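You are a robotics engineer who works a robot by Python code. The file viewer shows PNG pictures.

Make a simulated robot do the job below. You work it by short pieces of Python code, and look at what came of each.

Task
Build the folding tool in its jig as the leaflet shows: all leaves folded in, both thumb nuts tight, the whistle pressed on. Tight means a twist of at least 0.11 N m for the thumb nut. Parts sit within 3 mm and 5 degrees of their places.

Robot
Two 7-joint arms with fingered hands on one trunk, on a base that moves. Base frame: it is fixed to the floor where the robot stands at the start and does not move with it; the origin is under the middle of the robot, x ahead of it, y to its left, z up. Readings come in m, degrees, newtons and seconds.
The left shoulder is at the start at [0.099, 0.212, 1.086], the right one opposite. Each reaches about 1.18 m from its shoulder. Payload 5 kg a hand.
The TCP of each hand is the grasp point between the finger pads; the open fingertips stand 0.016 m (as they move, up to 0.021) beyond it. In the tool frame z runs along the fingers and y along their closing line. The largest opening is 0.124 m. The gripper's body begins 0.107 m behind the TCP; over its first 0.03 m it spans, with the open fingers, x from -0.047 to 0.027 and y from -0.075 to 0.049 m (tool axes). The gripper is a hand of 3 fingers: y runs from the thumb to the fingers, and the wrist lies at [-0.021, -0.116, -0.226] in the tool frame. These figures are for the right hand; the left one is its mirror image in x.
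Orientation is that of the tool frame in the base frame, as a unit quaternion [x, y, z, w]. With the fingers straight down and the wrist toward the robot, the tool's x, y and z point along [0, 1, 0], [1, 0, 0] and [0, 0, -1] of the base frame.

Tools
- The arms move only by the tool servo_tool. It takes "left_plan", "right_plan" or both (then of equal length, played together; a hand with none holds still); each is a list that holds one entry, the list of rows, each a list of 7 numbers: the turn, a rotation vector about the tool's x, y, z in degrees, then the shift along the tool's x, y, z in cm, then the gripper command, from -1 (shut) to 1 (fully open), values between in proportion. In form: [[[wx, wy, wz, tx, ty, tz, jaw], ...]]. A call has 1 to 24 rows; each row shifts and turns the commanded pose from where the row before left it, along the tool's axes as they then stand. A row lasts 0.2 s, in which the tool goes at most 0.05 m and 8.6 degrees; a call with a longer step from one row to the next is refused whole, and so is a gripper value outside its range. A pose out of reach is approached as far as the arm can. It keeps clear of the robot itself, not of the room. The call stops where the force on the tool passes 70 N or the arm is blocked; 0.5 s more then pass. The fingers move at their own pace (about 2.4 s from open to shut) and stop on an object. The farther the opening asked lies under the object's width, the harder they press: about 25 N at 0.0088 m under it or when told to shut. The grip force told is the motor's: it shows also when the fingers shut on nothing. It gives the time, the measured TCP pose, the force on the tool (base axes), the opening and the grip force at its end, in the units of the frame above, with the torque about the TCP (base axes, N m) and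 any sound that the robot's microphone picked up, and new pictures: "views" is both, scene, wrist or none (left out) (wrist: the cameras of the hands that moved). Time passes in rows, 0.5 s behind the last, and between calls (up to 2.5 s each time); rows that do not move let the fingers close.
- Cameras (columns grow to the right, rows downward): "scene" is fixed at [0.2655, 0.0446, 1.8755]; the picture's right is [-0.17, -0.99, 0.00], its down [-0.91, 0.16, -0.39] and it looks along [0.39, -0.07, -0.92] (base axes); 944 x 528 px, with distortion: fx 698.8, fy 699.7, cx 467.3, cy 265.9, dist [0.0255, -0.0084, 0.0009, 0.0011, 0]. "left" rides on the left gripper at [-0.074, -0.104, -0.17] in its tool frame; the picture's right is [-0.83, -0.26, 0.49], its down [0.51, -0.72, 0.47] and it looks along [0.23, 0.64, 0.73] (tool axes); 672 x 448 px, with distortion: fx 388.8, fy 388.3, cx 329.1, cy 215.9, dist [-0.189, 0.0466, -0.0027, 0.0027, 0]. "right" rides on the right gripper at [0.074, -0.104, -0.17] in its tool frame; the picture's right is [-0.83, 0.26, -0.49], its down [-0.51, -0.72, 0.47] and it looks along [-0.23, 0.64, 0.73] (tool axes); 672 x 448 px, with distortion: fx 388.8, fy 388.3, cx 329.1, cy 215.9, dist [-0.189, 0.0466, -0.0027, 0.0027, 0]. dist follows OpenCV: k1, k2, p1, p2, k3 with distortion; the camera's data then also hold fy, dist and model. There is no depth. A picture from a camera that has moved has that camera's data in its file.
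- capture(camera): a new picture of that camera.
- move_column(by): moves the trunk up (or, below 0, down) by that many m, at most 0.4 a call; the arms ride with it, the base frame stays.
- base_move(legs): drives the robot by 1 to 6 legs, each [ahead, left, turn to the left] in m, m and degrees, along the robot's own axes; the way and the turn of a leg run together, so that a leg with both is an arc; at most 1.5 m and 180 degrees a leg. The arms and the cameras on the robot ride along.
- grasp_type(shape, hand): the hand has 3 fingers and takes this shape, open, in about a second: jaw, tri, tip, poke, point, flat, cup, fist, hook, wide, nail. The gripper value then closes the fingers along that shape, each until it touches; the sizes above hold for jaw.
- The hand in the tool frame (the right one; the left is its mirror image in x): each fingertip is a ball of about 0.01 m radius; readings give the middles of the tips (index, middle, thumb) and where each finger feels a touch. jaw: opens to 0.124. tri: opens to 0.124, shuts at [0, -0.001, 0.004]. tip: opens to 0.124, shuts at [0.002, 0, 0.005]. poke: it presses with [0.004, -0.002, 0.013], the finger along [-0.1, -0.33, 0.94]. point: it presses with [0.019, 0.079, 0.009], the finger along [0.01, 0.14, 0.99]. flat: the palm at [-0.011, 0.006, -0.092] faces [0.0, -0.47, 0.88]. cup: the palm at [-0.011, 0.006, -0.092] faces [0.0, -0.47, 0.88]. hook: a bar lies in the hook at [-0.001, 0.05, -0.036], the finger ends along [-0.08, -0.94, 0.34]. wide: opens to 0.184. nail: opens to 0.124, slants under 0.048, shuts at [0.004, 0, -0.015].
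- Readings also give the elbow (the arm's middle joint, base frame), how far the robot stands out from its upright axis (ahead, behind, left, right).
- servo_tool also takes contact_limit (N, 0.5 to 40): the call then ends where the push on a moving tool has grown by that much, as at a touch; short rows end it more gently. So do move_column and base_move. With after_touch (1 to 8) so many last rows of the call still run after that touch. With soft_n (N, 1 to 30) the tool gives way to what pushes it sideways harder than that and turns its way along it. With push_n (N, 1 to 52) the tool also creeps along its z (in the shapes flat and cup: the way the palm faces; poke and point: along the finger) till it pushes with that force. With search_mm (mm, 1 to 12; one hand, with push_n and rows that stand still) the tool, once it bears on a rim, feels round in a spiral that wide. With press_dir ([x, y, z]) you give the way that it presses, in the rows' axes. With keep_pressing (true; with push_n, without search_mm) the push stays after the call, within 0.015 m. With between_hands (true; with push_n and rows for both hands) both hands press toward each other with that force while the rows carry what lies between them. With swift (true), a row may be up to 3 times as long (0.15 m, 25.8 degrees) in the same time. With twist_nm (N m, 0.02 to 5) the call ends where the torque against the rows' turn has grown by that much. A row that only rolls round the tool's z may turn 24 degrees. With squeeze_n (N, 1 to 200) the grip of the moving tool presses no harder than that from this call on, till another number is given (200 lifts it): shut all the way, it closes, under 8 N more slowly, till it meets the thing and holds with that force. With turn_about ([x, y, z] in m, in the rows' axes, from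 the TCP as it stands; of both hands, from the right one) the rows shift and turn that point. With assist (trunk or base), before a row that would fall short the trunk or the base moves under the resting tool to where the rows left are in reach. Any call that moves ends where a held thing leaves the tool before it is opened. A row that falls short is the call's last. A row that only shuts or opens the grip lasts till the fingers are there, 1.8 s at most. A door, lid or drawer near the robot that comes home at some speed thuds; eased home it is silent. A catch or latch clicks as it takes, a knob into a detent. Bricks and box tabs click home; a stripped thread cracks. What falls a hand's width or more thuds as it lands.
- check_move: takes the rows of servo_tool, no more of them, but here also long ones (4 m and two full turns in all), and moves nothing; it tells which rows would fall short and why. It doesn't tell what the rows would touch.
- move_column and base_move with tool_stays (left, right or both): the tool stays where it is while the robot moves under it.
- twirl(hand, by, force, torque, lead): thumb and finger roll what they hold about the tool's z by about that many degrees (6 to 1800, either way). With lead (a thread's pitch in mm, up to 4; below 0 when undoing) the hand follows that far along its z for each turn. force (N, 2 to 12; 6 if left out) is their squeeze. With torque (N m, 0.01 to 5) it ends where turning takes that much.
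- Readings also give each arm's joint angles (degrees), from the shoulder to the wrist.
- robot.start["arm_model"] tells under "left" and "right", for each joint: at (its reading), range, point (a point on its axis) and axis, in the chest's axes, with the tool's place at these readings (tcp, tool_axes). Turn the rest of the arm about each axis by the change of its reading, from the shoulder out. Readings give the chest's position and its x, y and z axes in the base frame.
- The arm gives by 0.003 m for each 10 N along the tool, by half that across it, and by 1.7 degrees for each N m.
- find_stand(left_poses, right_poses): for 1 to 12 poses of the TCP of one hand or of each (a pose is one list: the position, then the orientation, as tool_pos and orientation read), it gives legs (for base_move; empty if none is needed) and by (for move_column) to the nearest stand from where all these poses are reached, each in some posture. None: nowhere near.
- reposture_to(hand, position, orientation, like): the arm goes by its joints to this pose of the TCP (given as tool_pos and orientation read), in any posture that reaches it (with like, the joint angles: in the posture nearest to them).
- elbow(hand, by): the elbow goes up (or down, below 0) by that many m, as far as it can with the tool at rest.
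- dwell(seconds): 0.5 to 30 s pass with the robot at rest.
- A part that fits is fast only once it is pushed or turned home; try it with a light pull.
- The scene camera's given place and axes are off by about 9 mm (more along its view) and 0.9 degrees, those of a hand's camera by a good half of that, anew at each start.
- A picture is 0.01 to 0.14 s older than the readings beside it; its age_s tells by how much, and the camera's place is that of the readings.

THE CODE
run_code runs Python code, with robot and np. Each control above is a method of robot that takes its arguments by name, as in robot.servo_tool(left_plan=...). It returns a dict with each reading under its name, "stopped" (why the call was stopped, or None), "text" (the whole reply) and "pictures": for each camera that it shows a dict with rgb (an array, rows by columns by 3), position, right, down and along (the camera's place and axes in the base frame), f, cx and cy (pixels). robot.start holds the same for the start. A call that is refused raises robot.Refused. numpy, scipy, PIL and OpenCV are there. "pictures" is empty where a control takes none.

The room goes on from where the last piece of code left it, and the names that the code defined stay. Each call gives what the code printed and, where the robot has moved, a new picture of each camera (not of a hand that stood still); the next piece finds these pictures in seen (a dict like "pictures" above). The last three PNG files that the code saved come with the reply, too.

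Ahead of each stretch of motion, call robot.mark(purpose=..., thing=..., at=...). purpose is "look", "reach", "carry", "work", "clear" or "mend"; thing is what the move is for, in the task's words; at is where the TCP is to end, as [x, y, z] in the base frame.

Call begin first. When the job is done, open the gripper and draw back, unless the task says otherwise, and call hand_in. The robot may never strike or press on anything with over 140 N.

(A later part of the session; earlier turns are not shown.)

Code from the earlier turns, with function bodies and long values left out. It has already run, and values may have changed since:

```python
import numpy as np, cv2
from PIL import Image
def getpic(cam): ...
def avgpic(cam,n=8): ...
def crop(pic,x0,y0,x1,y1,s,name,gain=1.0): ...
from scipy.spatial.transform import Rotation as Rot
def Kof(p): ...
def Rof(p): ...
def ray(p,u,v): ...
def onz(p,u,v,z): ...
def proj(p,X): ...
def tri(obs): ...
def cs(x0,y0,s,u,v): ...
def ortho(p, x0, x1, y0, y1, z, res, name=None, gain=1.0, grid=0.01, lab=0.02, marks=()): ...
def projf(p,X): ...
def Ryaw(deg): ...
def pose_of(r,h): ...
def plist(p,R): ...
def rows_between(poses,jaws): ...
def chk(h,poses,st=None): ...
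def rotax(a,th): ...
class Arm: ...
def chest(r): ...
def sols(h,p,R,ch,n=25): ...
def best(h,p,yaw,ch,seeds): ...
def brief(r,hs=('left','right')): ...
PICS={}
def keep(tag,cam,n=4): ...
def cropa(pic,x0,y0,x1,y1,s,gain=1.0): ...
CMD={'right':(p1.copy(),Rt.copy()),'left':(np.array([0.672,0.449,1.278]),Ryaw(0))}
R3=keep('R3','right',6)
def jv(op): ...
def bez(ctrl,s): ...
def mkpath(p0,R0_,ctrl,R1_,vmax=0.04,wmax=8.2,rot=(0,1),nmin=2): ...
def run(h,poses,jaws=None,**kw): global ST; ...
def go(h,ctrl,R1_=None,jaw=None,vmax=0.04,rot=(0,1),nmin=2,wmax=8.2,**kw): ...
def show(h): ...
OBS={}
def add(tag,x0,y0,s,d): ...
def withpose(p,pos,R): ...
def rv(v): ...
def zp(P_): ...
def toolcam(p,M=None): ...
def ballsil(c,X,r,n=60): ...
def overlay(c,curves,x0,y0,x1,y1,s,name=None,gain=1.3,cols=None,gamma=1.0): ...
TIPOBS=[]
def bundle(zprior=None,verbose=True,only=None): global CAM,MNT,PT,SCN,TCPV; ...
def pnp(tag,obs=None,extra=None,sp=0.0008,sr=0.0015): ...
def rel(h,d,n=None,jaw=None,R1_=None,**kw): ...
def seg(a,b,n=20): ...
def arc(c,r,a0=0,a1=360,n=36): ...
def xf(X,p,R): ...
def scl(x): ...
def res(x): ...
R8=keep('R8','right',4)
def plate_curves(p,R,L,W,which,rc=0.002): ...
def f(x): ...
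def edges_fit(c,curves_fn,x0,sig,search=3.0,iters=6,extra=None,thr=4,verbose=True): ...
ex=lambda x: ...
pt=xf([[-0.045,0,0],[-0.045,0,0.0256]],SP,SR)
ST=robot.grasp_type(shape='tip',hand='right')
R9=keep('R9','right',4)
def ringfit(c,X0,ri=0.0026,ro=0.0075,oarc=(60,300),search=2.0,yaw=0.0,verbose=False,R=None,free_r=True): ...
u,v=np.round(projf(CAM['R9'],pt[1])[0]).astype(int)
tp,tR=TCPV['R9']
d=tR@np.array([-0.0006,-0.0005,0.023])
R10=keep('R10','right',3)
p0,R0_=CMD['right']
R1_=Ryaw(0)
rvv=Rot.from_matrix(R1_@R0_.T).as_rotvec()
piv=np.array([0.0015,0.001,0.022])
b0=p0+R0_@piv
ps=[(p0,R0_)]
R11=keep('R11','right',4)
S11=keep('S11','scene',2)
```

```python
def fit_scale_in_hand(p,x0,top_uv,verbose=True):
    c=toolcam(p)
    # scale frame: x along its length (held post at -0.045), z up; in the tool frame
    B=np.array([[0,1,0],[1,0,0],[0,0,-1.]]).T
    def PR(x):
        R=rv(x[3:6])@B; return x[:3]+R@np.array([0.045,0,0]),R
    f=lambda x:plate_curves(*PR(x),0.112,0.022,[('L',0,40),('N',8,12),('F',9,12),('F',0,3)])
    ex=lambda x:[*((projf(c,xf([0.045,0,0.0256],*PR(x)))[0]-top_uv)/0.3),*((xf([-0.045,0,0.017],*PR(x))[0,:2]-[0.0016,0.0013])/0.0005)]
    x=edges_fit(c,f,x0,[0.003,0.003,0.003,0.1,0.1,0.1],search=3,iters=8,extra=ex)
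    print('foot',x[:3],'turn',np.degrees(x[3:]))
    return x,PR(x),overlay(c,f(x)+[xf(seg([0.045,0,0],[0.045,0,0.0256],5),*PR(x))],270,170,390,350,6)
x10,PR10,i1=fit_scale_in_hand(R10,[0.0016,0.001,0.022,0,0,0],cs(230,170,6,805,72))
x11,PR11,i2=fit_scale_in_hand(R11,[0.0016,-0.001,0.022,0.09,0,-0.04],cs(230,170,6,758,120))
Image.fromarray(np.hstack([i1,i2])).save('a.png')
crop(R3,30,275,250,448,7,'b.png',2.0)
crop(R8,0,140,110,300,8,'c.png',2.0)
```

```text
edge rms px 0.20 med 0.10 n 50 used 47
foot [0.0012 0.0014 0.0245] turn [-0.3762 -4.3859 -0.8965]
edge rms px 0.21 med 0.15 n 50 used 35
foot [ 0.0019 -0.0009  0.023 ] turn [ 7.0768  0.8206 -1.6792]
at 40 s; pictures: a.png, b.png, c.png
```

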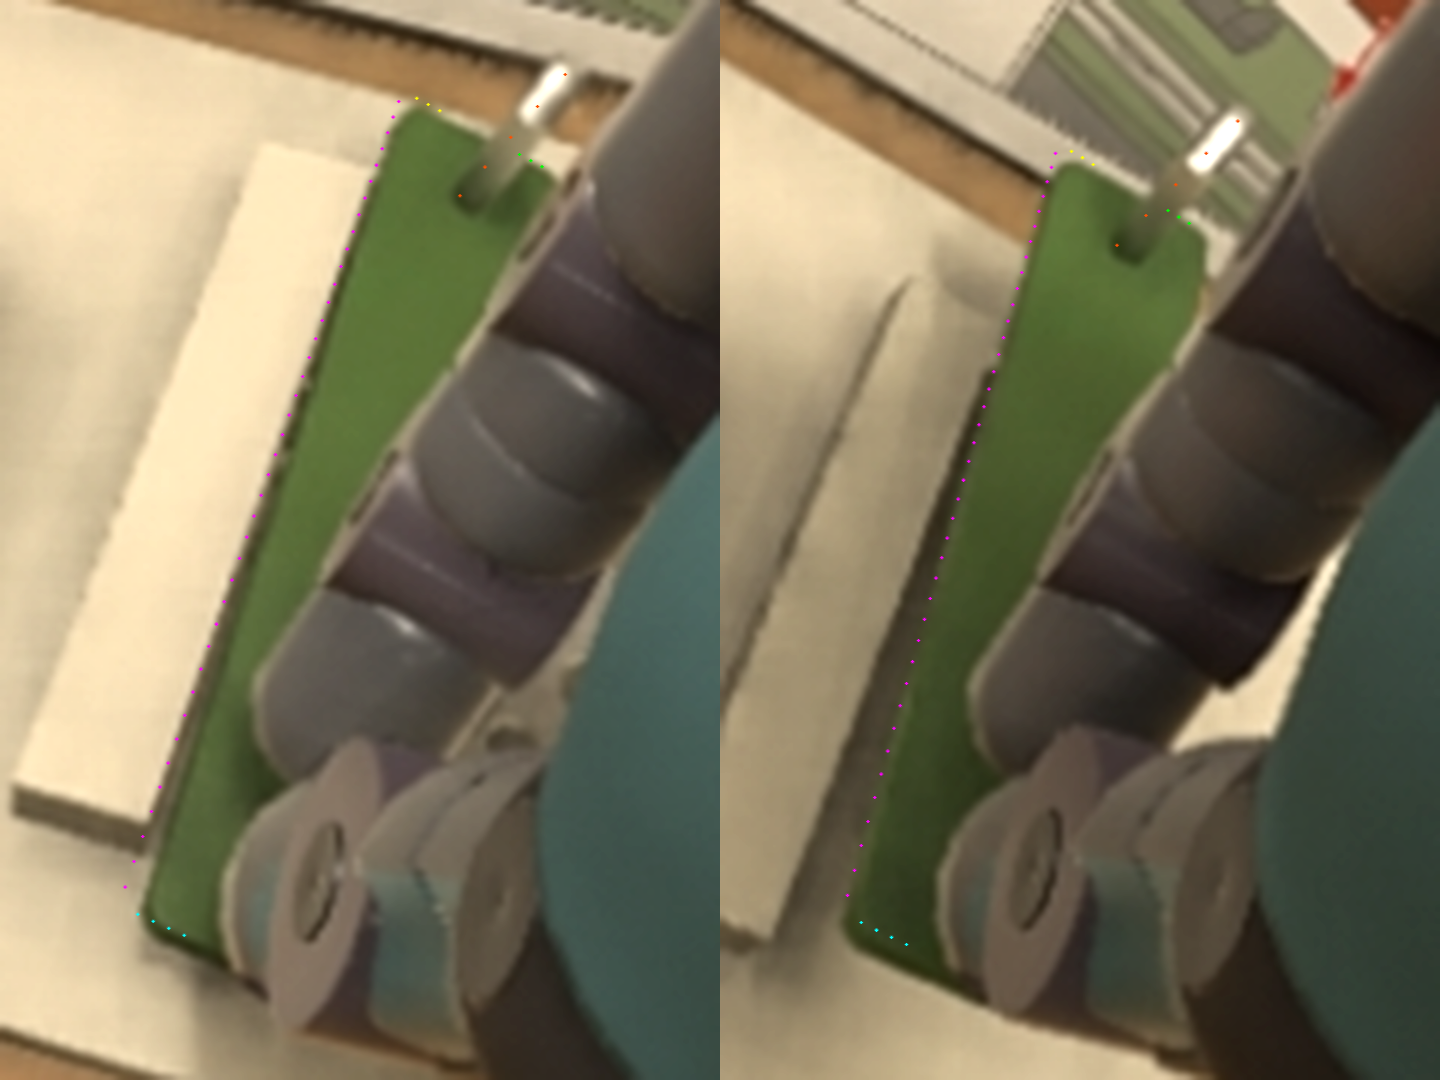

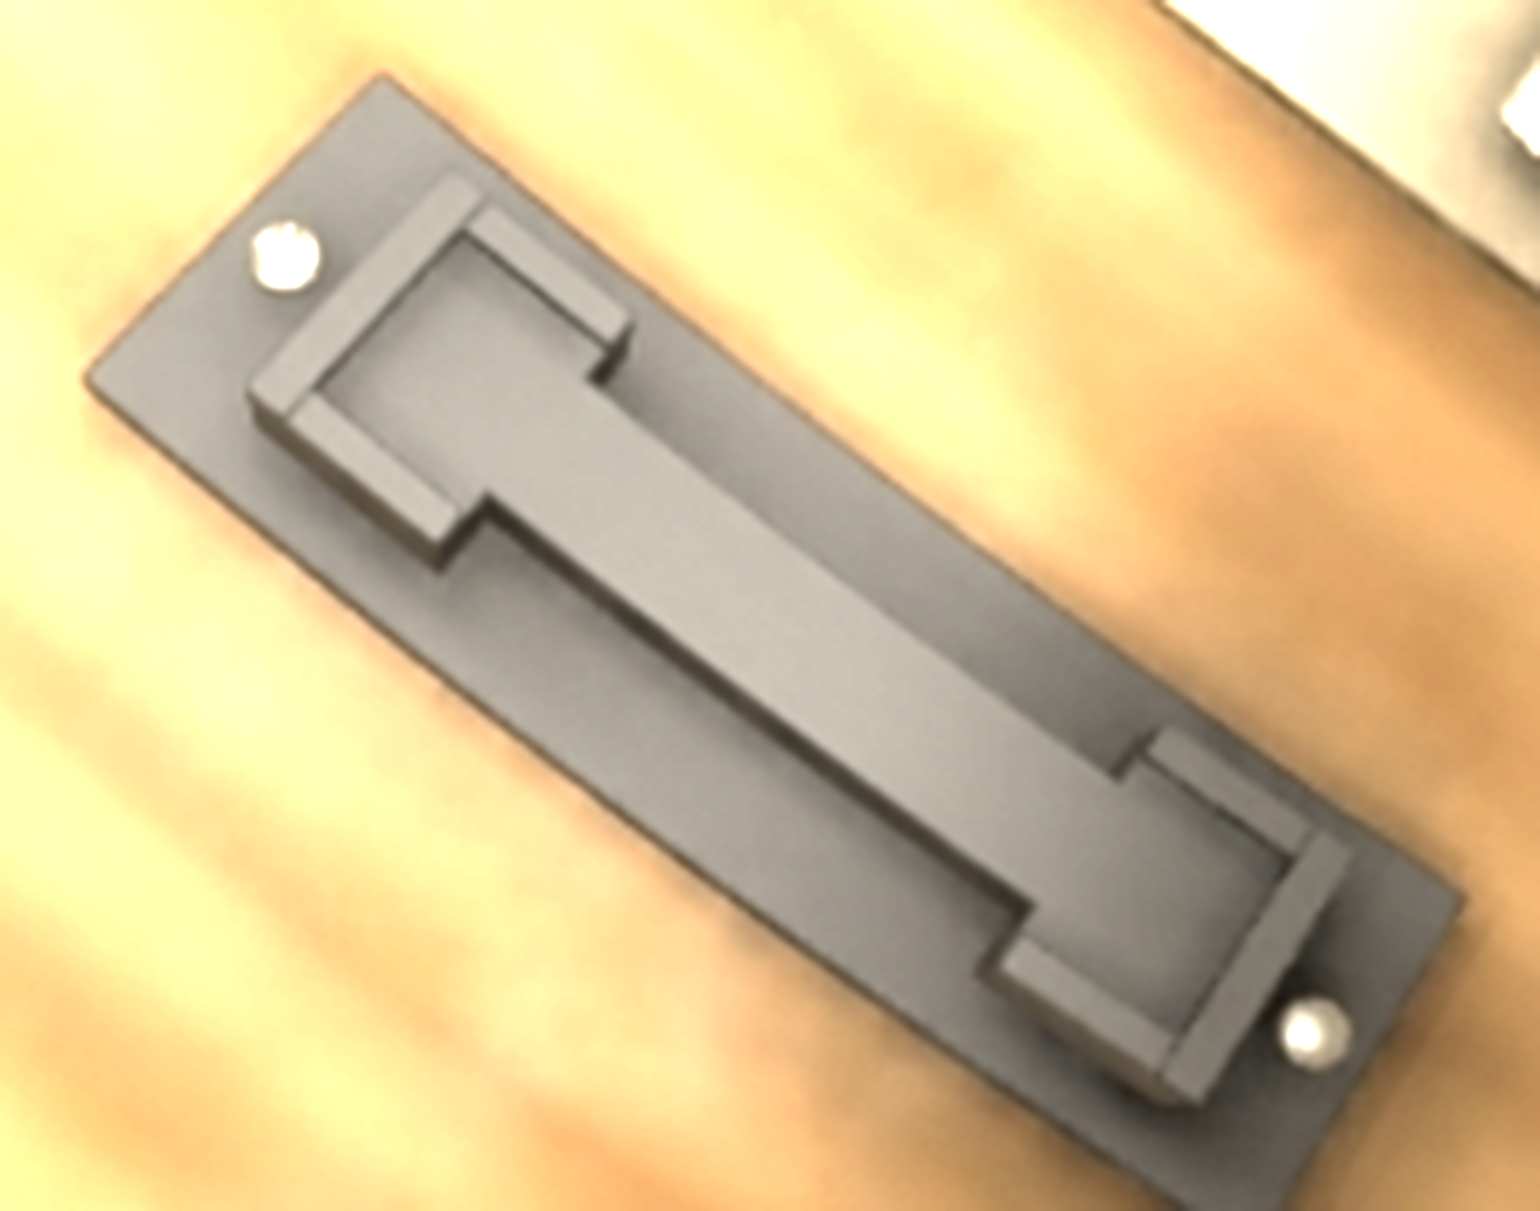

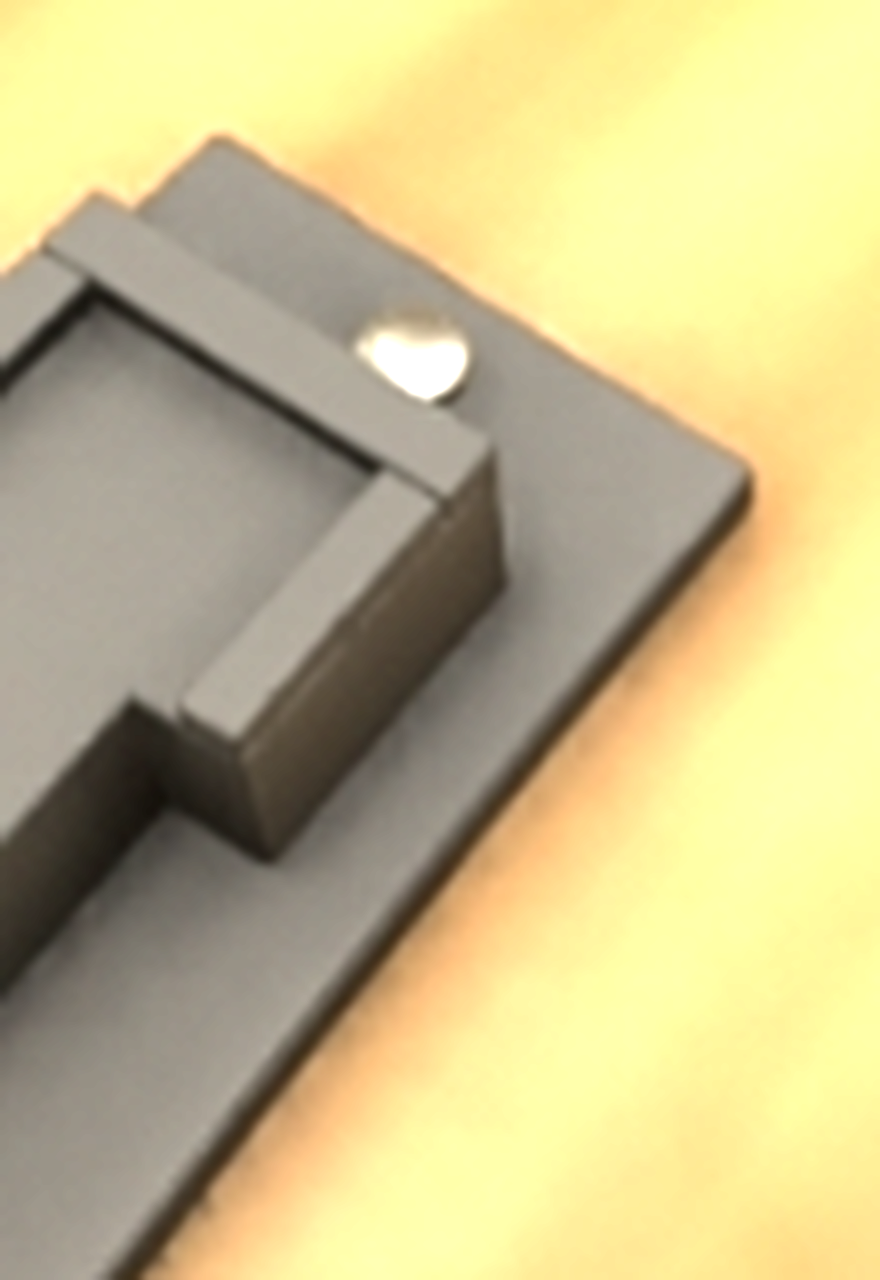

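```python
add('R3',30,275,7,dict(oFL=(457,172),oNL=(247,388),eFL=(634,322),eNL=(437,543),wNL=(488,493),wFL=(588,380),oFR=(1352,850),oNR=(1200,1100),wNR=(1032,903),eNR=(998,965),jFL=(383,72),jNL=(83,379),jFR=(1467,898),sL=(286,257),sR=(1315,1033)))
add('R8',0,140,8,dict(oFL=(494,440),oNL=(97,190),eFL=(237,742),wFL=(133,695),jFL=(754,468),jNL=(219,132)))
add('S0',325,345,10,dict(oNL=(232,553),oNR=(1055,413),eNL=(403,524),eNR=(888,442),wNL=(402,485),wNR=(880,402),oFR=(1020,212)))
bundle(zp,only=['oFL','oNL','eFL','eNL','wNL','wFL','oFR','oNR','wNR','eNR','jFL','jNL','jFR','sL','sR'])
```

```text
cost 68.71257415453485 mounts [[-0.5818  4.0556 -0.1115  0.1905  0.3016 -0.0228]
 [-2.0759 -2.4669  3.5847  0.0674  0.3626  0.0843]
 [-5.6276 -0.7896 32.351   0.0572  0.6131  0.1961]]
L0 [-0.1632 -0.14   -0.2209 -0.0154  0.001  -0.0376] [0.7875 0.3394 1.1792]
R2 [-0.2347 -0.222   0.2197 -0.0286 -0.0081  0.0518] [ 0.6098 -0.2672  1.1941]
R3 [ 0.3769 -0.2711 -0.2052  0.0267 -0.0285  0.09  ] [0.5803 0.0491 1.0199]
R4 [-0.6168  1.0702 -0.3961  0.0563  0.0384  0.0127] [0.6899 0.1956 0.8855]
R5 [ 0.2778 -0.1105  0.0086 -0.0032  0.0232  0.0386] [0.6896 0.1841 0.9069]
R6 [-0.5383  0.0033  0.4115 -0.068  -0.0409 -0.0201] [0.6912 0.1797 0.8858]
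R7 [ 0.7459  0.2378  0.3325  0.0174 -0.0132 -0.0293] [0.6912 0.182  0.8753]
R8 [ 0.0785 -0.433   0.0411 -0.0083 -0.0117 -0.0089] [0.6916 0.182  0.8997]
R9 [ 0.0944  0.0281 -0.227   0.0081  0.0778 -0.0831] [0.6427 0.1466 0.9051]
eFL [0.5408 0.1443 0.8751] {'R3': [-0.1, -0.2], 'R8': [-0.1, 0.1]}
eNL [0.5088 0.1439 0.881 ] {'R3': [0.0, 0.1], 'S0': [-0.1, -0.0]}
eNR [0.5092 0.0719 0.8761] {'R3': [0.2, -0.1], 'S0': [-0.1, 0.2]}
jFL [0.5489 0.1876 0.8569] {'R3': [-0.1, 0.1], 'R4': [0.2, 0.0], 'S0': [0.1, -0.1], 'R8': [-0.2, -0.1]}
jFR [0.5477 0.0287 0.859 ] {'R3': [-0.0, 0.0], 'S0': [-0.0, -0.1]}
jNL [0.5019 0.1875 0.8573] {'R3': [0.3, -0.3], 'R4': [-0.2, 0.0], 'S0': [-0.1, 0.4], 'R8': [0.1, 0.0]}
oFL [0.5411 0.1694 0.8769] {'R3': [-0.2, -0.5], 'R8': [-0.3, 0.2]}
oFR [0.5404 0.0469 0.8774] {'R3': [-0.1, 0.1], 'S0': [0.0, -0.1]}
oNL [0.5096 0.1696 0.8768] {'R3': [0.3, -0.1], 'R8': [-0.0, -0.0], 'S0': [-0.0, 0.3]}
oNR [0.509  0.0465 0.8775] {'R3': [-0.0, 0.0], 'S0': [0.0, -0.0]}
sL [0.5252 0.1801 0.8594] {'R3': [-0.0, 0.1], 'R4': [0.1, -0.1], 'S0': [0.1, -0.1]}
sR [0.5245 0.0362 0.8595] {'R3': [-0.4, -0.0], 'S0': [0.2, -0.2]}
wFL [0.5331 0.144  0.8732] {'R3': [-0.0, -0.0], 'R8': [-0.0, 0.0]}
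wNL [0.5179 0.1448 0.8677] {'R3': [0.1, 0.2], 'S0': [-0.2, -0.0]}
wNR [0.5173 0.0721 0.8697] {'R3': [-0.1, 0.0], 'S0': [0.0, -0.1]}
[[0.6, -0.8], [-2.7, 0.4], [0.6, 0.7], [0.3, -0.2], [-0.8, 0.1], [1.1, 0.1], [-0.2, -0.1]]
at 40 s; pictures: none, as the robot has not moved
```

```python
def jig_edges(J,cam):
    cx,cy,yaw,a,b,zp_,Lo,Wo,zw,Li,Wi,G,zf,Ww=J
    R=rv([0,0,yaw]);o=np.array([cx,cy,0]);E=[]
    cpos=R.T@(np.array(cam['position'])-o)
    def e(p,q,n=None,m=0.0012):
        p=np.array(p,float);q=np.array(q,float);L=np.linalg.norm(q-p);d=(q-p)/L
        E.append(xf(seg(p+d*m,q-d*m,n),o,R))
    for sx in (1,-1):
        # plate long edges: silhouette = top edge on the side away from the camera
        if (cpos[0]*sx<b): e([sx*b,-a,zp_],[sx*b,a,zp_],60)
        for sy in (1,-1):
            e([sx*Wo,sy*G,zw],[sx*Wo,sy*Lo,zw],12)
            if cpos[0]*sx<Wi-0.02: e([sx*Wi,sy*G,zw],[sx*Wi,sy*Li,zw],10)
            if cpos[1]*sy<G-0.02: e([sx*Wi,sy*G,zw],[sx*Wo,sy*G,zw],3,0.0008)
        if cpos[0]*sx>0.02 or True: e([sx*Ww,-G,zf],[sx*Ww,G,zf],30)
    for sy in (1,-1):
        if cpos[1]*sy<a: e([-b,sy*a,zp_],[b,sy*a,zp_],22)
        e([-Wo,sy*Lo,zw],[Wo,sy*Lo,zw],14)
        if cpos[1]*sy<Li-0.02: e([-Wi,sy*Li,zw],[Wi,sy*Li,zw],10)
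    return E
def vis(c,curves,poly=None):
    out=[]
    for X in curves:
        uv=projf(c,X);h,w=c['rgb'].shape[:2]
        Xc=(X-c['position'])@Rof(c);r2=(Xc[:,0]**2+Xc[:,1]**2)/Xc[:,2]**2
        ok=(uv[:,0]>4)&(uv[:,0]<w-5)&(uv[:,1]>4)&(uv[:,1]<h-5)&(r2<2)
        if poly is not None:
            for pl in poly: ok&=np.array([cv2.pointPolygonTest(np.float32(pl),(float(u),float(v)),False)<0 for u,v in uv])
        out.append(ok)
    return out
J0=np.array([0.525,0.108,-0.005,0.080,0.0235,0.857,0.0613,0.0157,0.877,0.0564,0.0114,0.036,0.874,0.008])
tags=['R3','R4','R5','R6','R7','R8','S0'];cams=[CAM[t] for t in tags]
masks=[vis(c,jig_edges(J0,c)) for c in cams]
f=lambda J:[[X[m] for X,m in zip(jig_edges(J,c),mk) if m.sum()>1] for c,mk in zip(cams,masks)]
JIG=edges_fit(cams,f,J0,[0.002,0.002,0.02]+[0.002]*11,search=2,iters=6);print(JIG)
Image.fromarray(np.hstack([overlay(cams[0],f(JIG)[0],30,275,250,448,5,gain=1.6),overlay(cams[5],f(JIG)[5],0,140,110,313,5,gain=1.6)])).save('a.png')
```

```text
edge rms px 0.22 med 0.15 n 915 used 880
[ 0.5249  0.108  -0.0036  0.0805  0.0246  0.8555  0.0619  0.0157  0.8762  0.0565  0.012   0.0361  0.8732  0.0078]
at 40 s; pictures: a.png
```

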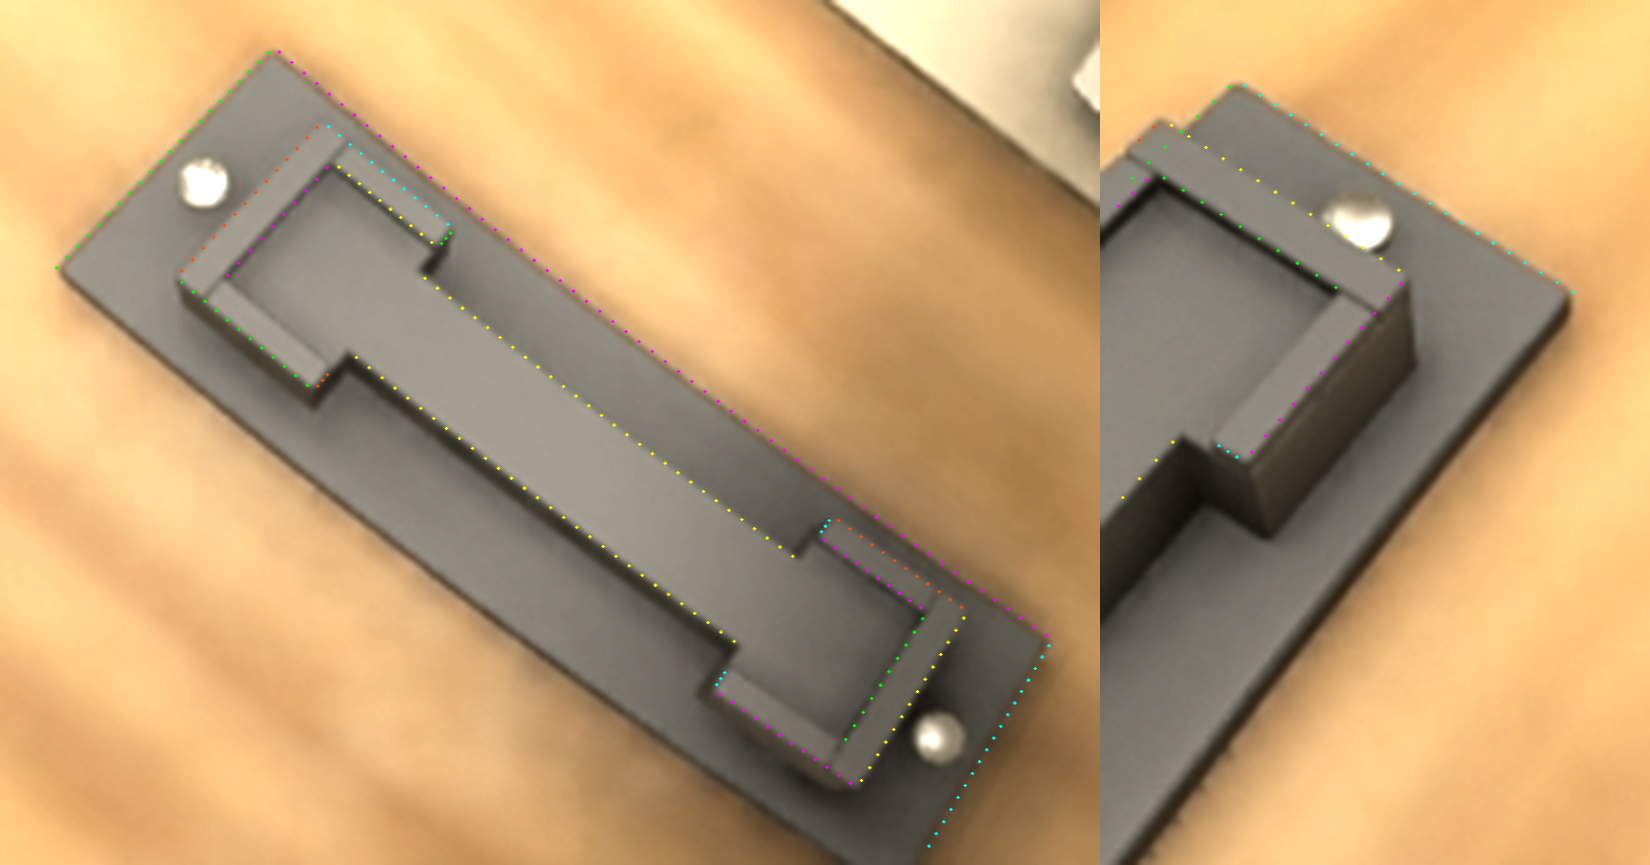

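```python
robot.mark(purpose='carry',thing='base scale (green, with posts)',at=[0.5263,0.0617,0.901])
go('right',[[0.62,0.15,0.95],[0.53,0.065,0.95],[0.5263,0.0617,0.921]],Ryaw(88.3),rot=(0.05,0.95),wmax=7.5)
show('right')
R12=keep('R12','right',4)
crop(R12,200,150,430,400,5,'a.png',1.5)
S12=keep('S12','scene',2)
crop(S12,320,330,460,430,8,'b.png',1.5)
```

```text
t 43.9 right [0.5257 0.0628 0.921 ] -cmd mm [-0.6  1.1  0. ] ypr [88.05  0.23 -0.12] F [-0.2, -0.7, -1.3] T [-0.03, 0.03, -0.02] open 0.0008 grip 14.3
   q [106.9, 47.1, -76.7, 111.0, 99.0, -63.1, -29.0] elbow [0.3081, -0.4264, 1.1031] tips [[0.0034, 0.0093, 0.0051], [-0.0138, -0.0034, -0.0717], [0.0005, -0.0079, 0.0027]]
    ['right_touch: [[0.002, 0.0031, 0.005], -, [0.0009, -0.0008, 0.0049]]', "right joints allow a turn about the tool's z of: [170.0, -160.0]"]
at 44 s; pictures: scene, right, a.png, b.png
```

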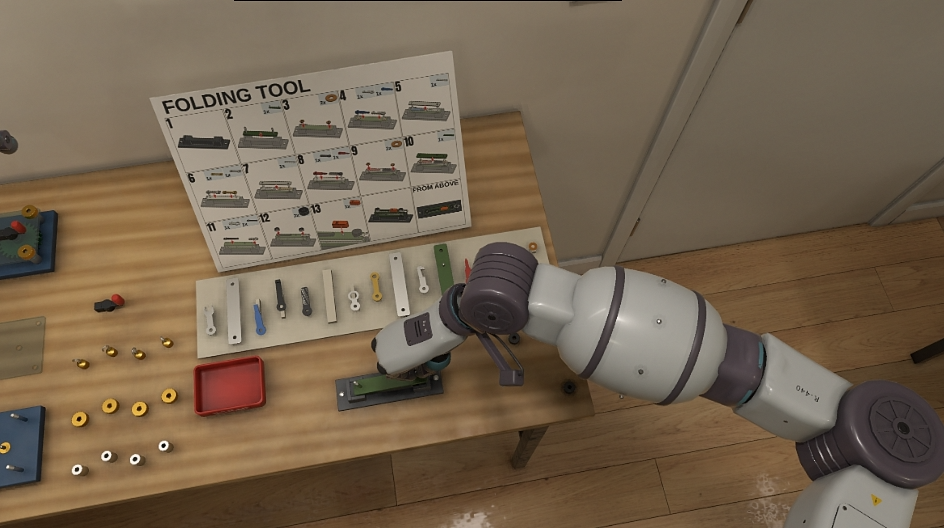

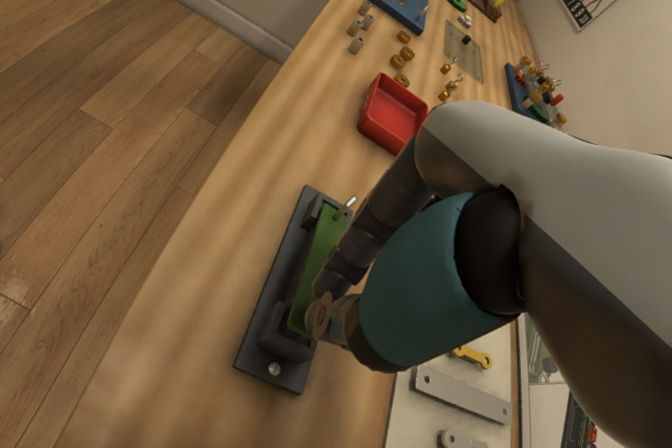

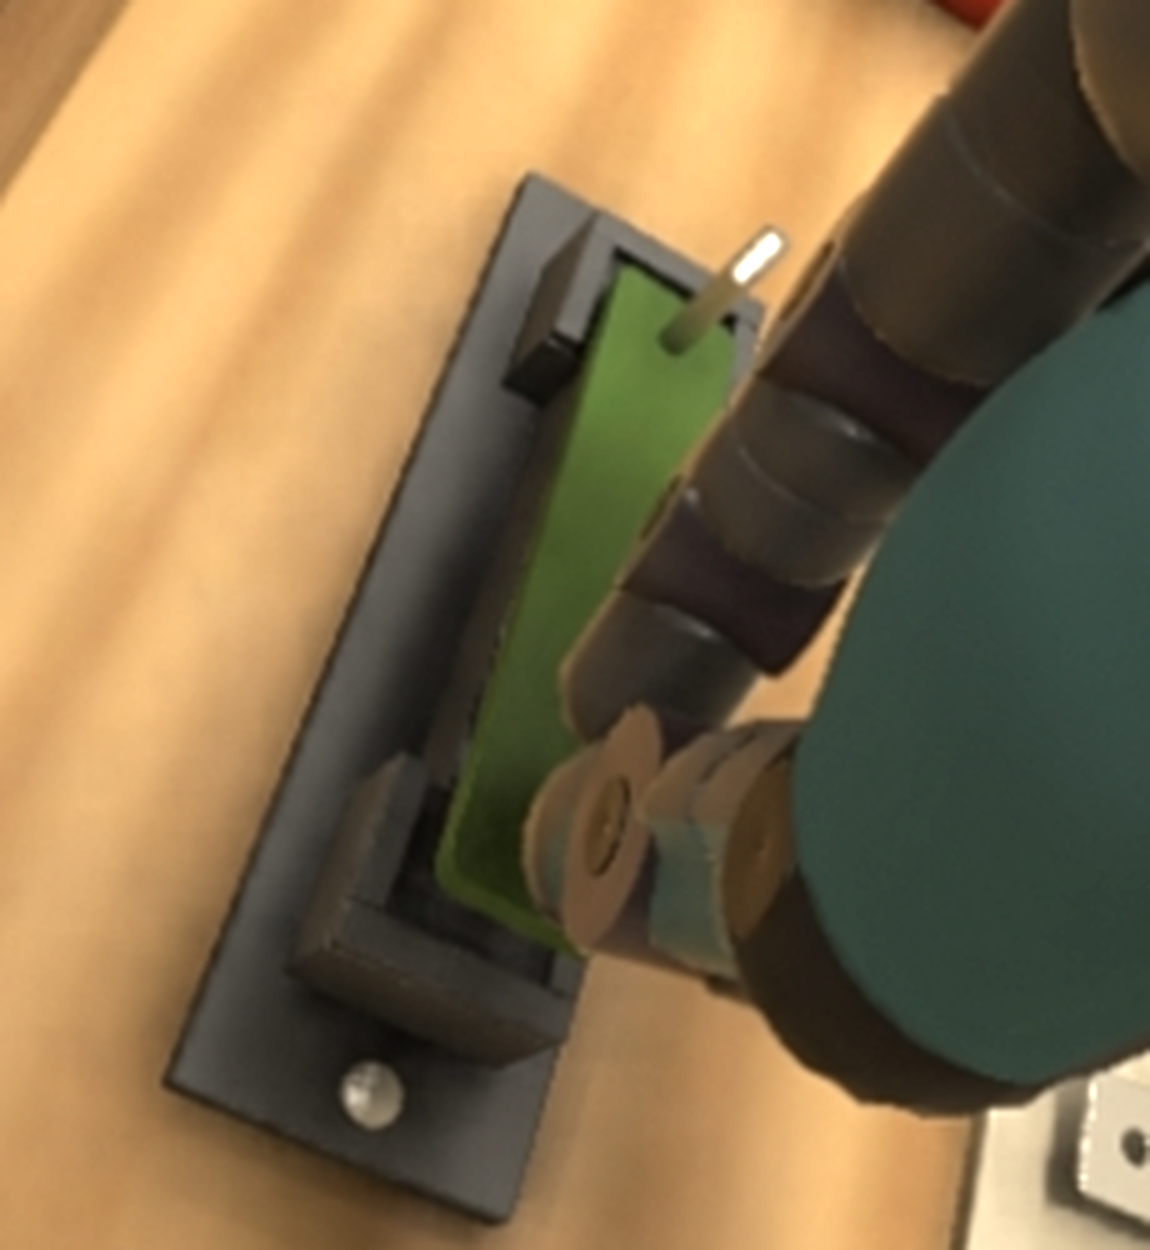

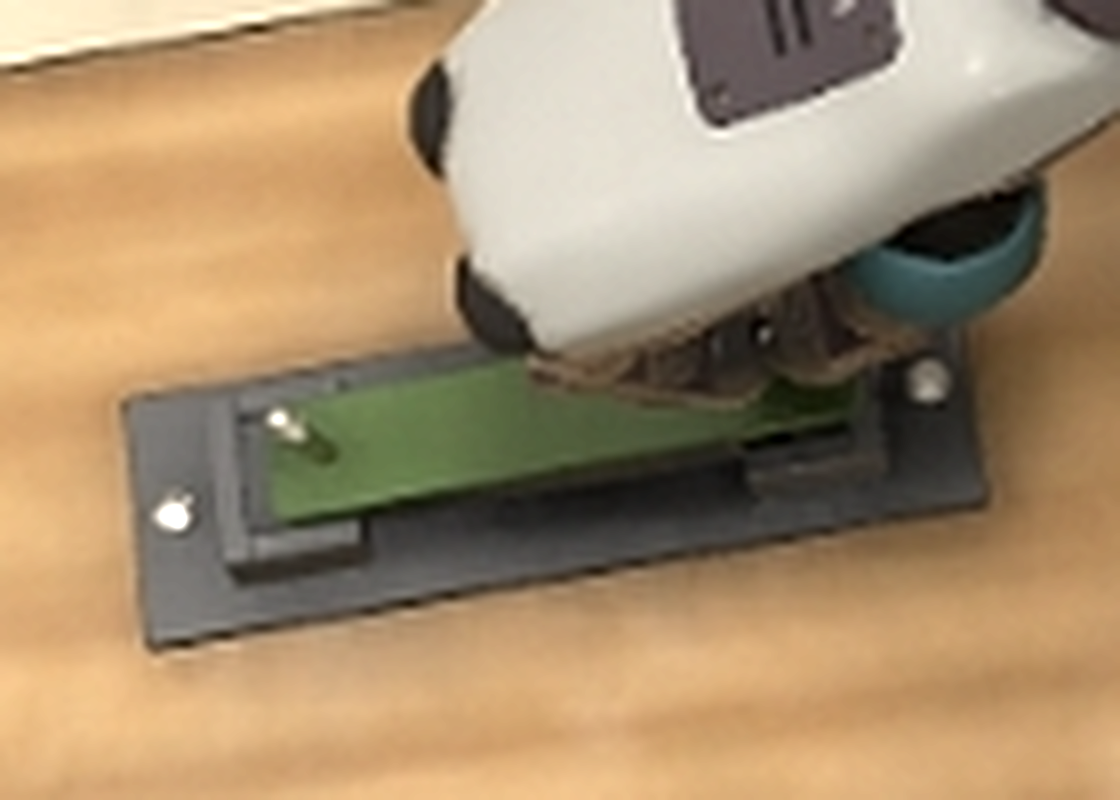

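```python
def jigpose(tag,poly=None,pts=None,search=2.5,extra_curves=None,sp=0.0008,sr=0.0015,drop=()):
    p=PICS[tag];m=MNT[p['cam']]
    def mk(x):
        tp=p['tp']+x[:3];tR=rv(x[3:])@p['tR'];return withpose(p,tp+tR@m[0],tR@m[1]),tp,tR
    c0=mk(np.zeros(6))[0]
    E=jig_edges(JIG,c0)+(extra_curves or []);ms=vis(c0,E,poly);E=[X[k] for X,k in zip(E,ms) if k.sum()>1]
    def back(X,x):   # world points as they would have to lie for the unmoved camera
        c=mk(x)[0];return ((X-c['position'])@Rof(c))@Rof(c0).T+c0['position']
    f=lambda x:[back(X,x) for X in E]
    ex=(lambda x:((projf(mk(x)[0],np.array([PT[k] for k in pts]))-np.array(list(pts.values())))/0.3).ravel()) if pts else None
    x=edges_fit(c0,f,np.zeros(6),[sp]*3+[sr]*3,search=search,iters=6,extra=ex)
    CAM[tag],tp,tR=mk(x);TCPV[tag]=(tp,tR)
    print(tag,'tcp',tp,'d',np.round(x*[1000,1000,1000,57.3,57.3,57.3],2))
    return tp,tR,E
poly=[[cs(200,150,5,*q) for q in [(600,270),(660,250),(760,200),(1150,0),(1150,1150),(600,980),(425,890),(500,600)]]]
tp,tR,E=jigpose('R12',poly)
CAM['S12']=withpose(S12,*SCN)
B90=Rot.from_euler('z',90,degrees=True).as_matrix()
def PR(x): return x[:3],rv(x[3:6])@B90
def f(x):
    p,R=PR(x)
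    return [plate_curves(p,R,0.112,0.022,[('L',0,40),('F',8,12),('F',0,3),('R',34,40)])+plate_curves(p-R[:,2]*0.004,R,0.112,0.022,[('N',0,12)]),
            plate_curves(p,R,0.112,0.022,[('R',24,34),('F',3,12)])+plate_curves(p-R[:,2]*0.004,R,0.112,0.022,[('L',8,38)])]
ex=lambda x:[*((projf(CAM['R12'],xf([0.045,0,0.0256],*PR(x)))[0]-cs(200,150,5,775,238))/0.3),*((projf(CAM['R12'],xf([0.045,0,0.0],*PR(x)))[0]-cs(200,150,5,677,340))/0.4),*((projf(CAM['S12'],xf([0.045,0,0.0256],*PR(x)))[0]-cs(320,330,8,277,417))/0.2),*(((tR.T@(xf([-0.045,0,0.018],*PR(x))[0]-tp))[:2]-[0.0015,0.0012])/0.0005)]
x=edges_fit([CAM['R12'],CAM['S12']],f,[0.525,0.105,0.890,-0.17,0,0],[0.003,0.003,0.004,0.1,0.1,0.05],search=3,iters=8,extra=ex)
print(x[:3],np.degrees(x[3:]))
print('bottom corners',xf([[0.056,0.011,-0.004],[0.056,-0.011,-0.004],[-0.056,0.011,-0.004],[-0.056,-0.011,-0.004]],*PR(x)))
Image.fromarray(np.hstack([overlay(CAM['R12'],E+f(x)[0],225,175,375,400,5,gain=1.6,cols=[(0,255,255)]*len(E)+[(255,0,255)]*9),np.vstack([overlay(CAM['S12'],f(x)[1]+jig_edges(JIG,CAM['S12']),330,350,450,420,7,gain=1.6,cols=[(255,0,255)]*3+[(0,255,255)]*30),np.zeros((635,840,3),np.uint8)])])).save('a.png')
```

```text
edge rms px 0.24 med 0.15 n 91 used 82
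R12 tcp [0.5248 0.0633 0.9206] d [-0.91  0.45 -0.41 -0.04  0.01 -0.03]
edge rms px 0.35 med 0.29 n 114 used 97
[0.5243 0.1062 0.887 ] [-8.6707  2.0562 -2.5433]
bottom corners [[0.5155 0.1614 0.8749]
 [0.5375 0.1604 0.8742]
 [0.5108 0.0508 0.8919]
 [0.5328 0.0498 0.8911]]
at 44 s; pictures: a.png
```

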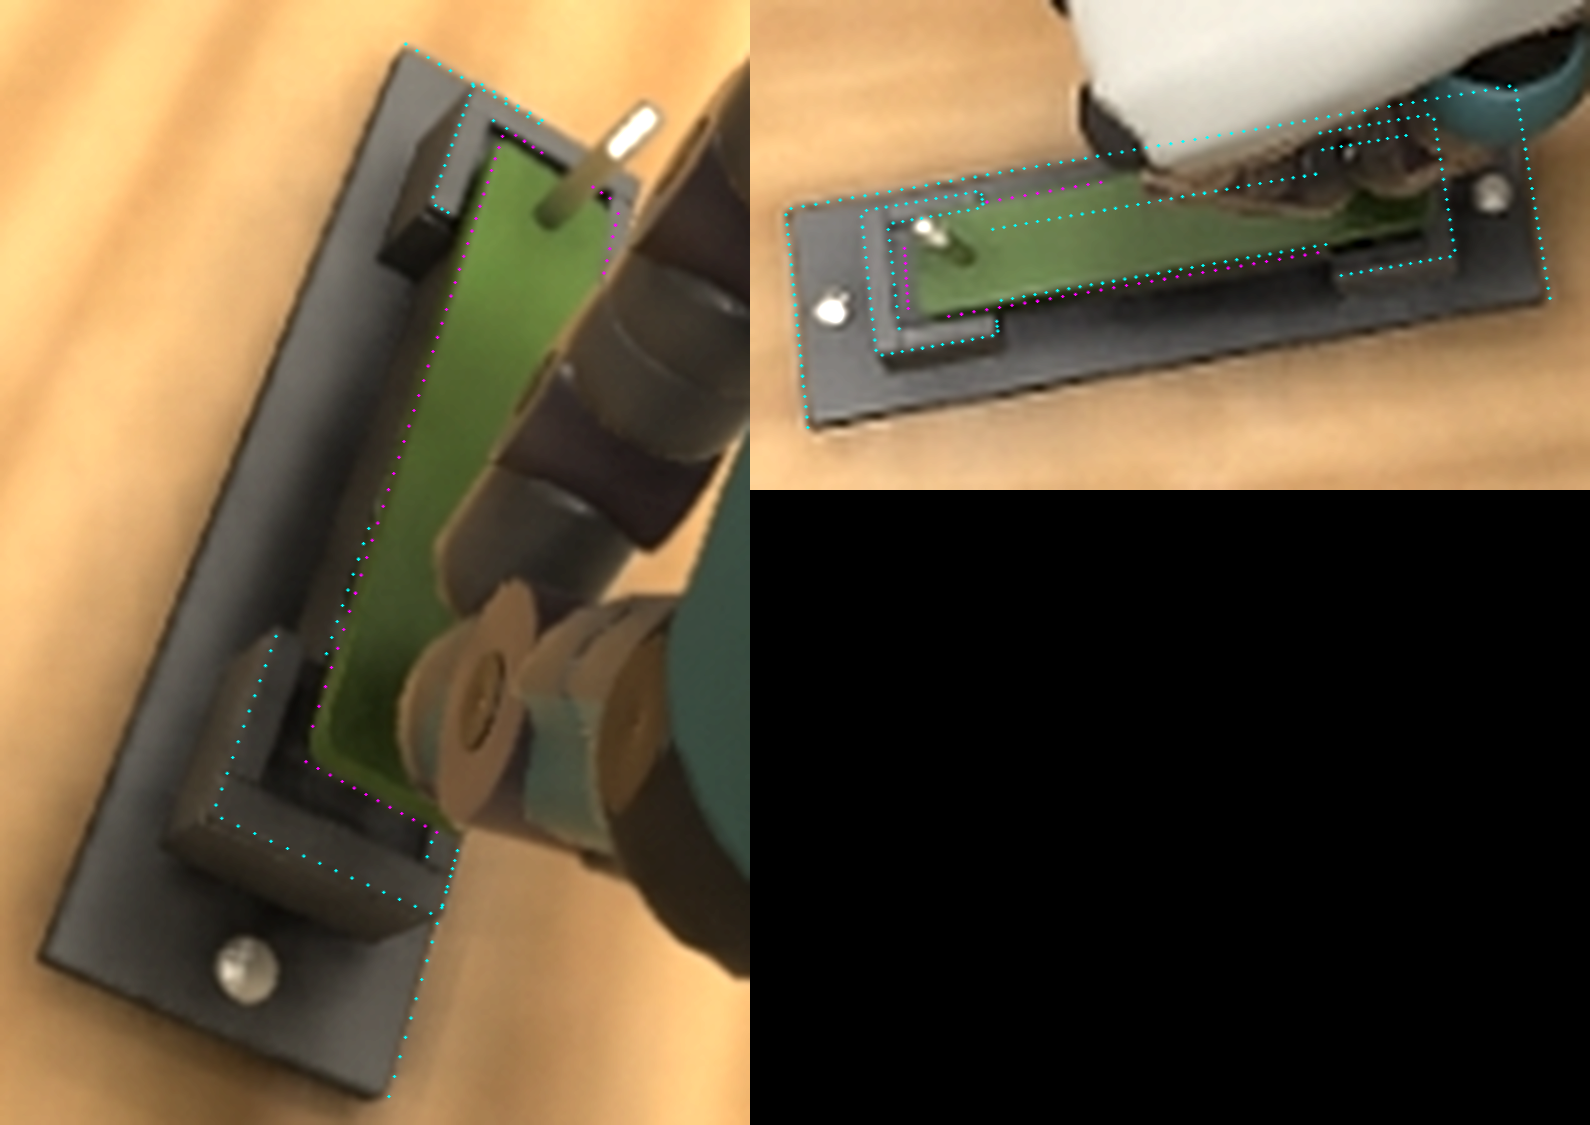

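```python
rel('right',[0.0020,-0.0012,-0.012],[0.12,0.35,0.65,0.88,1],R1_=Ryaw(90.2),contact_limit=4)
show('right')
R13=keep('R13','right',4);S13=keep('S13','scene',3);CAM['S13']=withpose(S13,*SCN)
tp,tR,E=jigpose('R13',poly)
Image.fromarray(np.hstack([overlay(CAM['R13'],E,225,175,375,400,5,gain=1.6,cols=[(0,255,255)]*len(E)),np.vstack([overlay(CAM['S13'],[],330,350,450,420,7,gain=1.6),np.zeros((635,840,3),np.uint8)])])).save('a.png')
```

```text
t 45.2 right [0.5276 0.0606 0.9092] -cmd mm [-0.7  0.1  0.2] ypr [89.89  0.    0.  ] F [-1.1, 0.3, 0.0] T [0.01, 0.0, -0.02] open 0.0007 grip 13.7
   q [106.8, 46.9, -77.6, 110.0, 100.3, -62.7, -32.3] elbow [0.3079, -0.4299, 1.1033] tips [[0.0033, 0.0092, 0.0044], [-0.0138, -0.0034, -0.0717], [0.0014, -0.0093, 0.0027]]
    ['right_touch: [[0.0026, 0.0034, 0.0054], -, [0.0015, -0.0009, 0.005]]', "right joints allow a turn about the tool's z of: [180.0, -160.0]"]
edge rms px 0.14 med 0.10 n 74 used 56
R13 tcp [0.5272 0.0617 0.9097] d [-0.37  1.09  0.54 -0.01  0.    0.02]
at 45 s; pictures: scene, right, a.png
```

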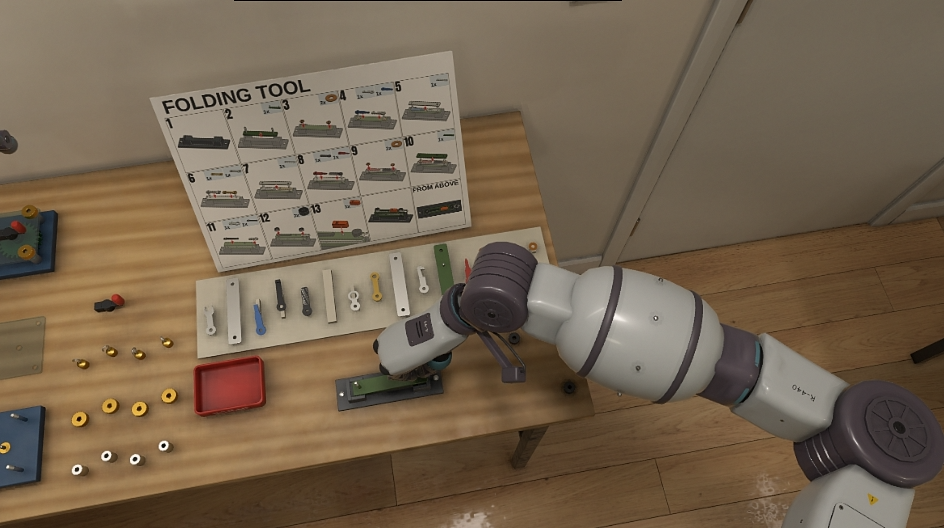

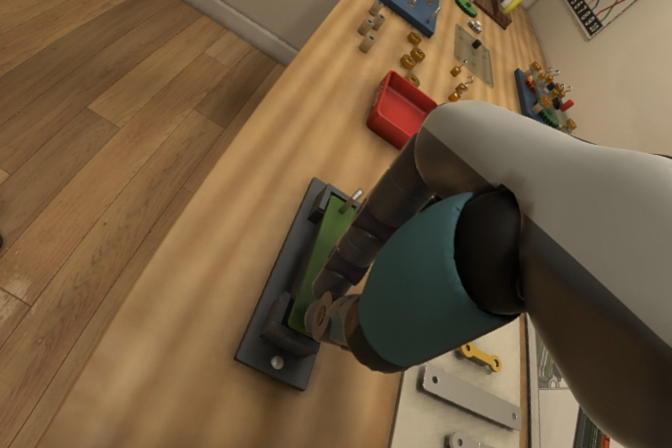

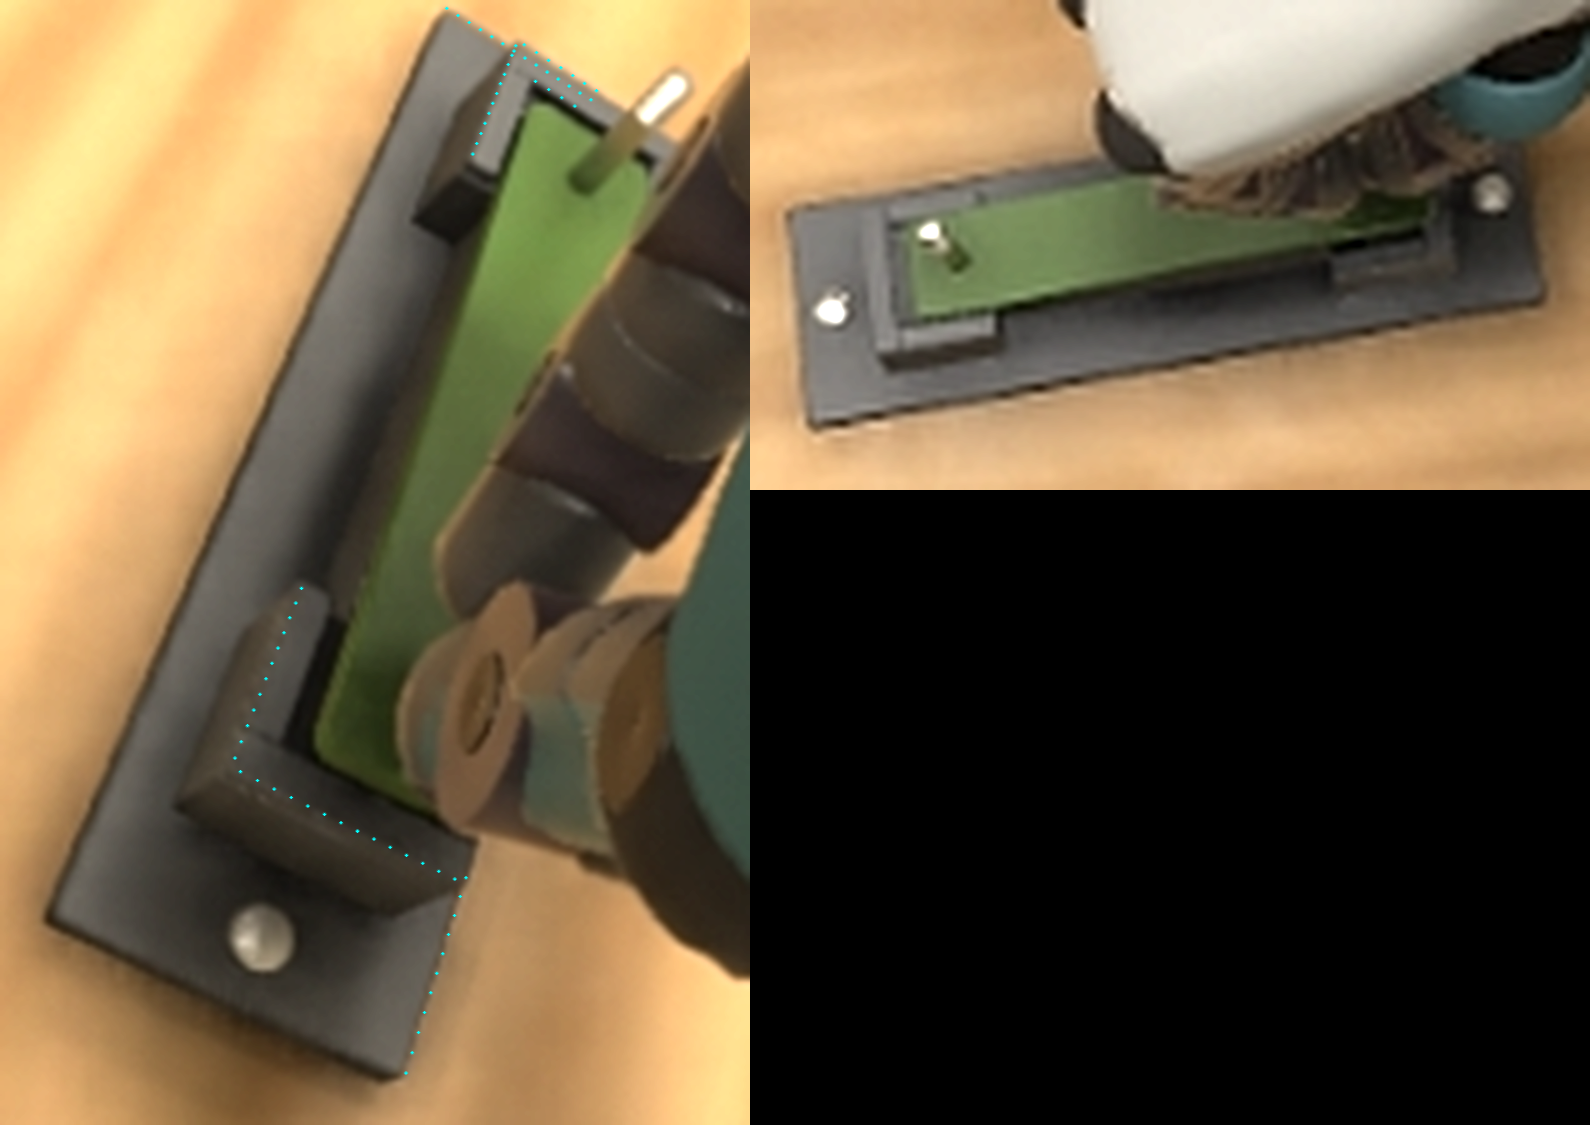

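```python
def f(x):
    p,R=PR(x)
    return [plate_curves(p,R,0.112,0.022,[('L',18,40),('F',8,12),('F',0,3)])+plate_curves(p-R[:,2]*0.004,R,0.112,0.022,[('N',3,12),('L',0,14)]),
            plate_curves(p,R,0.112,0.022,[('R',24,38),('F',3,12),('L',8,38)])]
ex=lambda x:[*((projf(CAM['R13'],xf([0.045,0,0.0256],*PR(x)))[0]-cs(225,175,5,678,80))/0.3),*((projf(CAM['R13'],xf([0.045,0,0.0],*PR(x)))[0]-cs(225,175,5,586,178))/0.4),*((projf(CAM['S13'],xf([0.045,0,0.0256],*PR(x)))[0]-cs(330,350,7,929-750,233))/0.2),*(((tR.T@(xf([-0.045,0,0.018],*PR(x))[0]-tp))[:2]-[0.002,0.0012])/0.0005)]
x=edges_fit([CAM['R13'],CAM['S13']],f,[0.525,0.106,0.881,-0.05,0,0],[0.003,0.003,0.004,0.1,0.1,0.05],search=2,iters=6,extra=ex)
print(x[:3],np.degrees(x[3:]))
print('bottom corners',xf([[0.056,0.011,-0.004],[0.056,-0.011,-0.004],[-0.056,0.011,-0.004],[-0.056,-0.011,-0.004]],*PR(x)))
overlay(CAM['R13'],f(x)[0],260,175,375,360,7,'a.png',gain=1.8);
```

```text
edge rms px 0.28 med 0.17 n 105 used 99
[0.526  0.1061 0.8812] [-4.0432 -0.2766  0.3314]
bottom corners [[0.5147 0.1616 0.8732]
 [0.5367 0.1617 0.8733]
 [0.5154 0.0499 0.8811]
 [0.5374 0.05   0.8812]]
at 45 s; pictures: a.png
```

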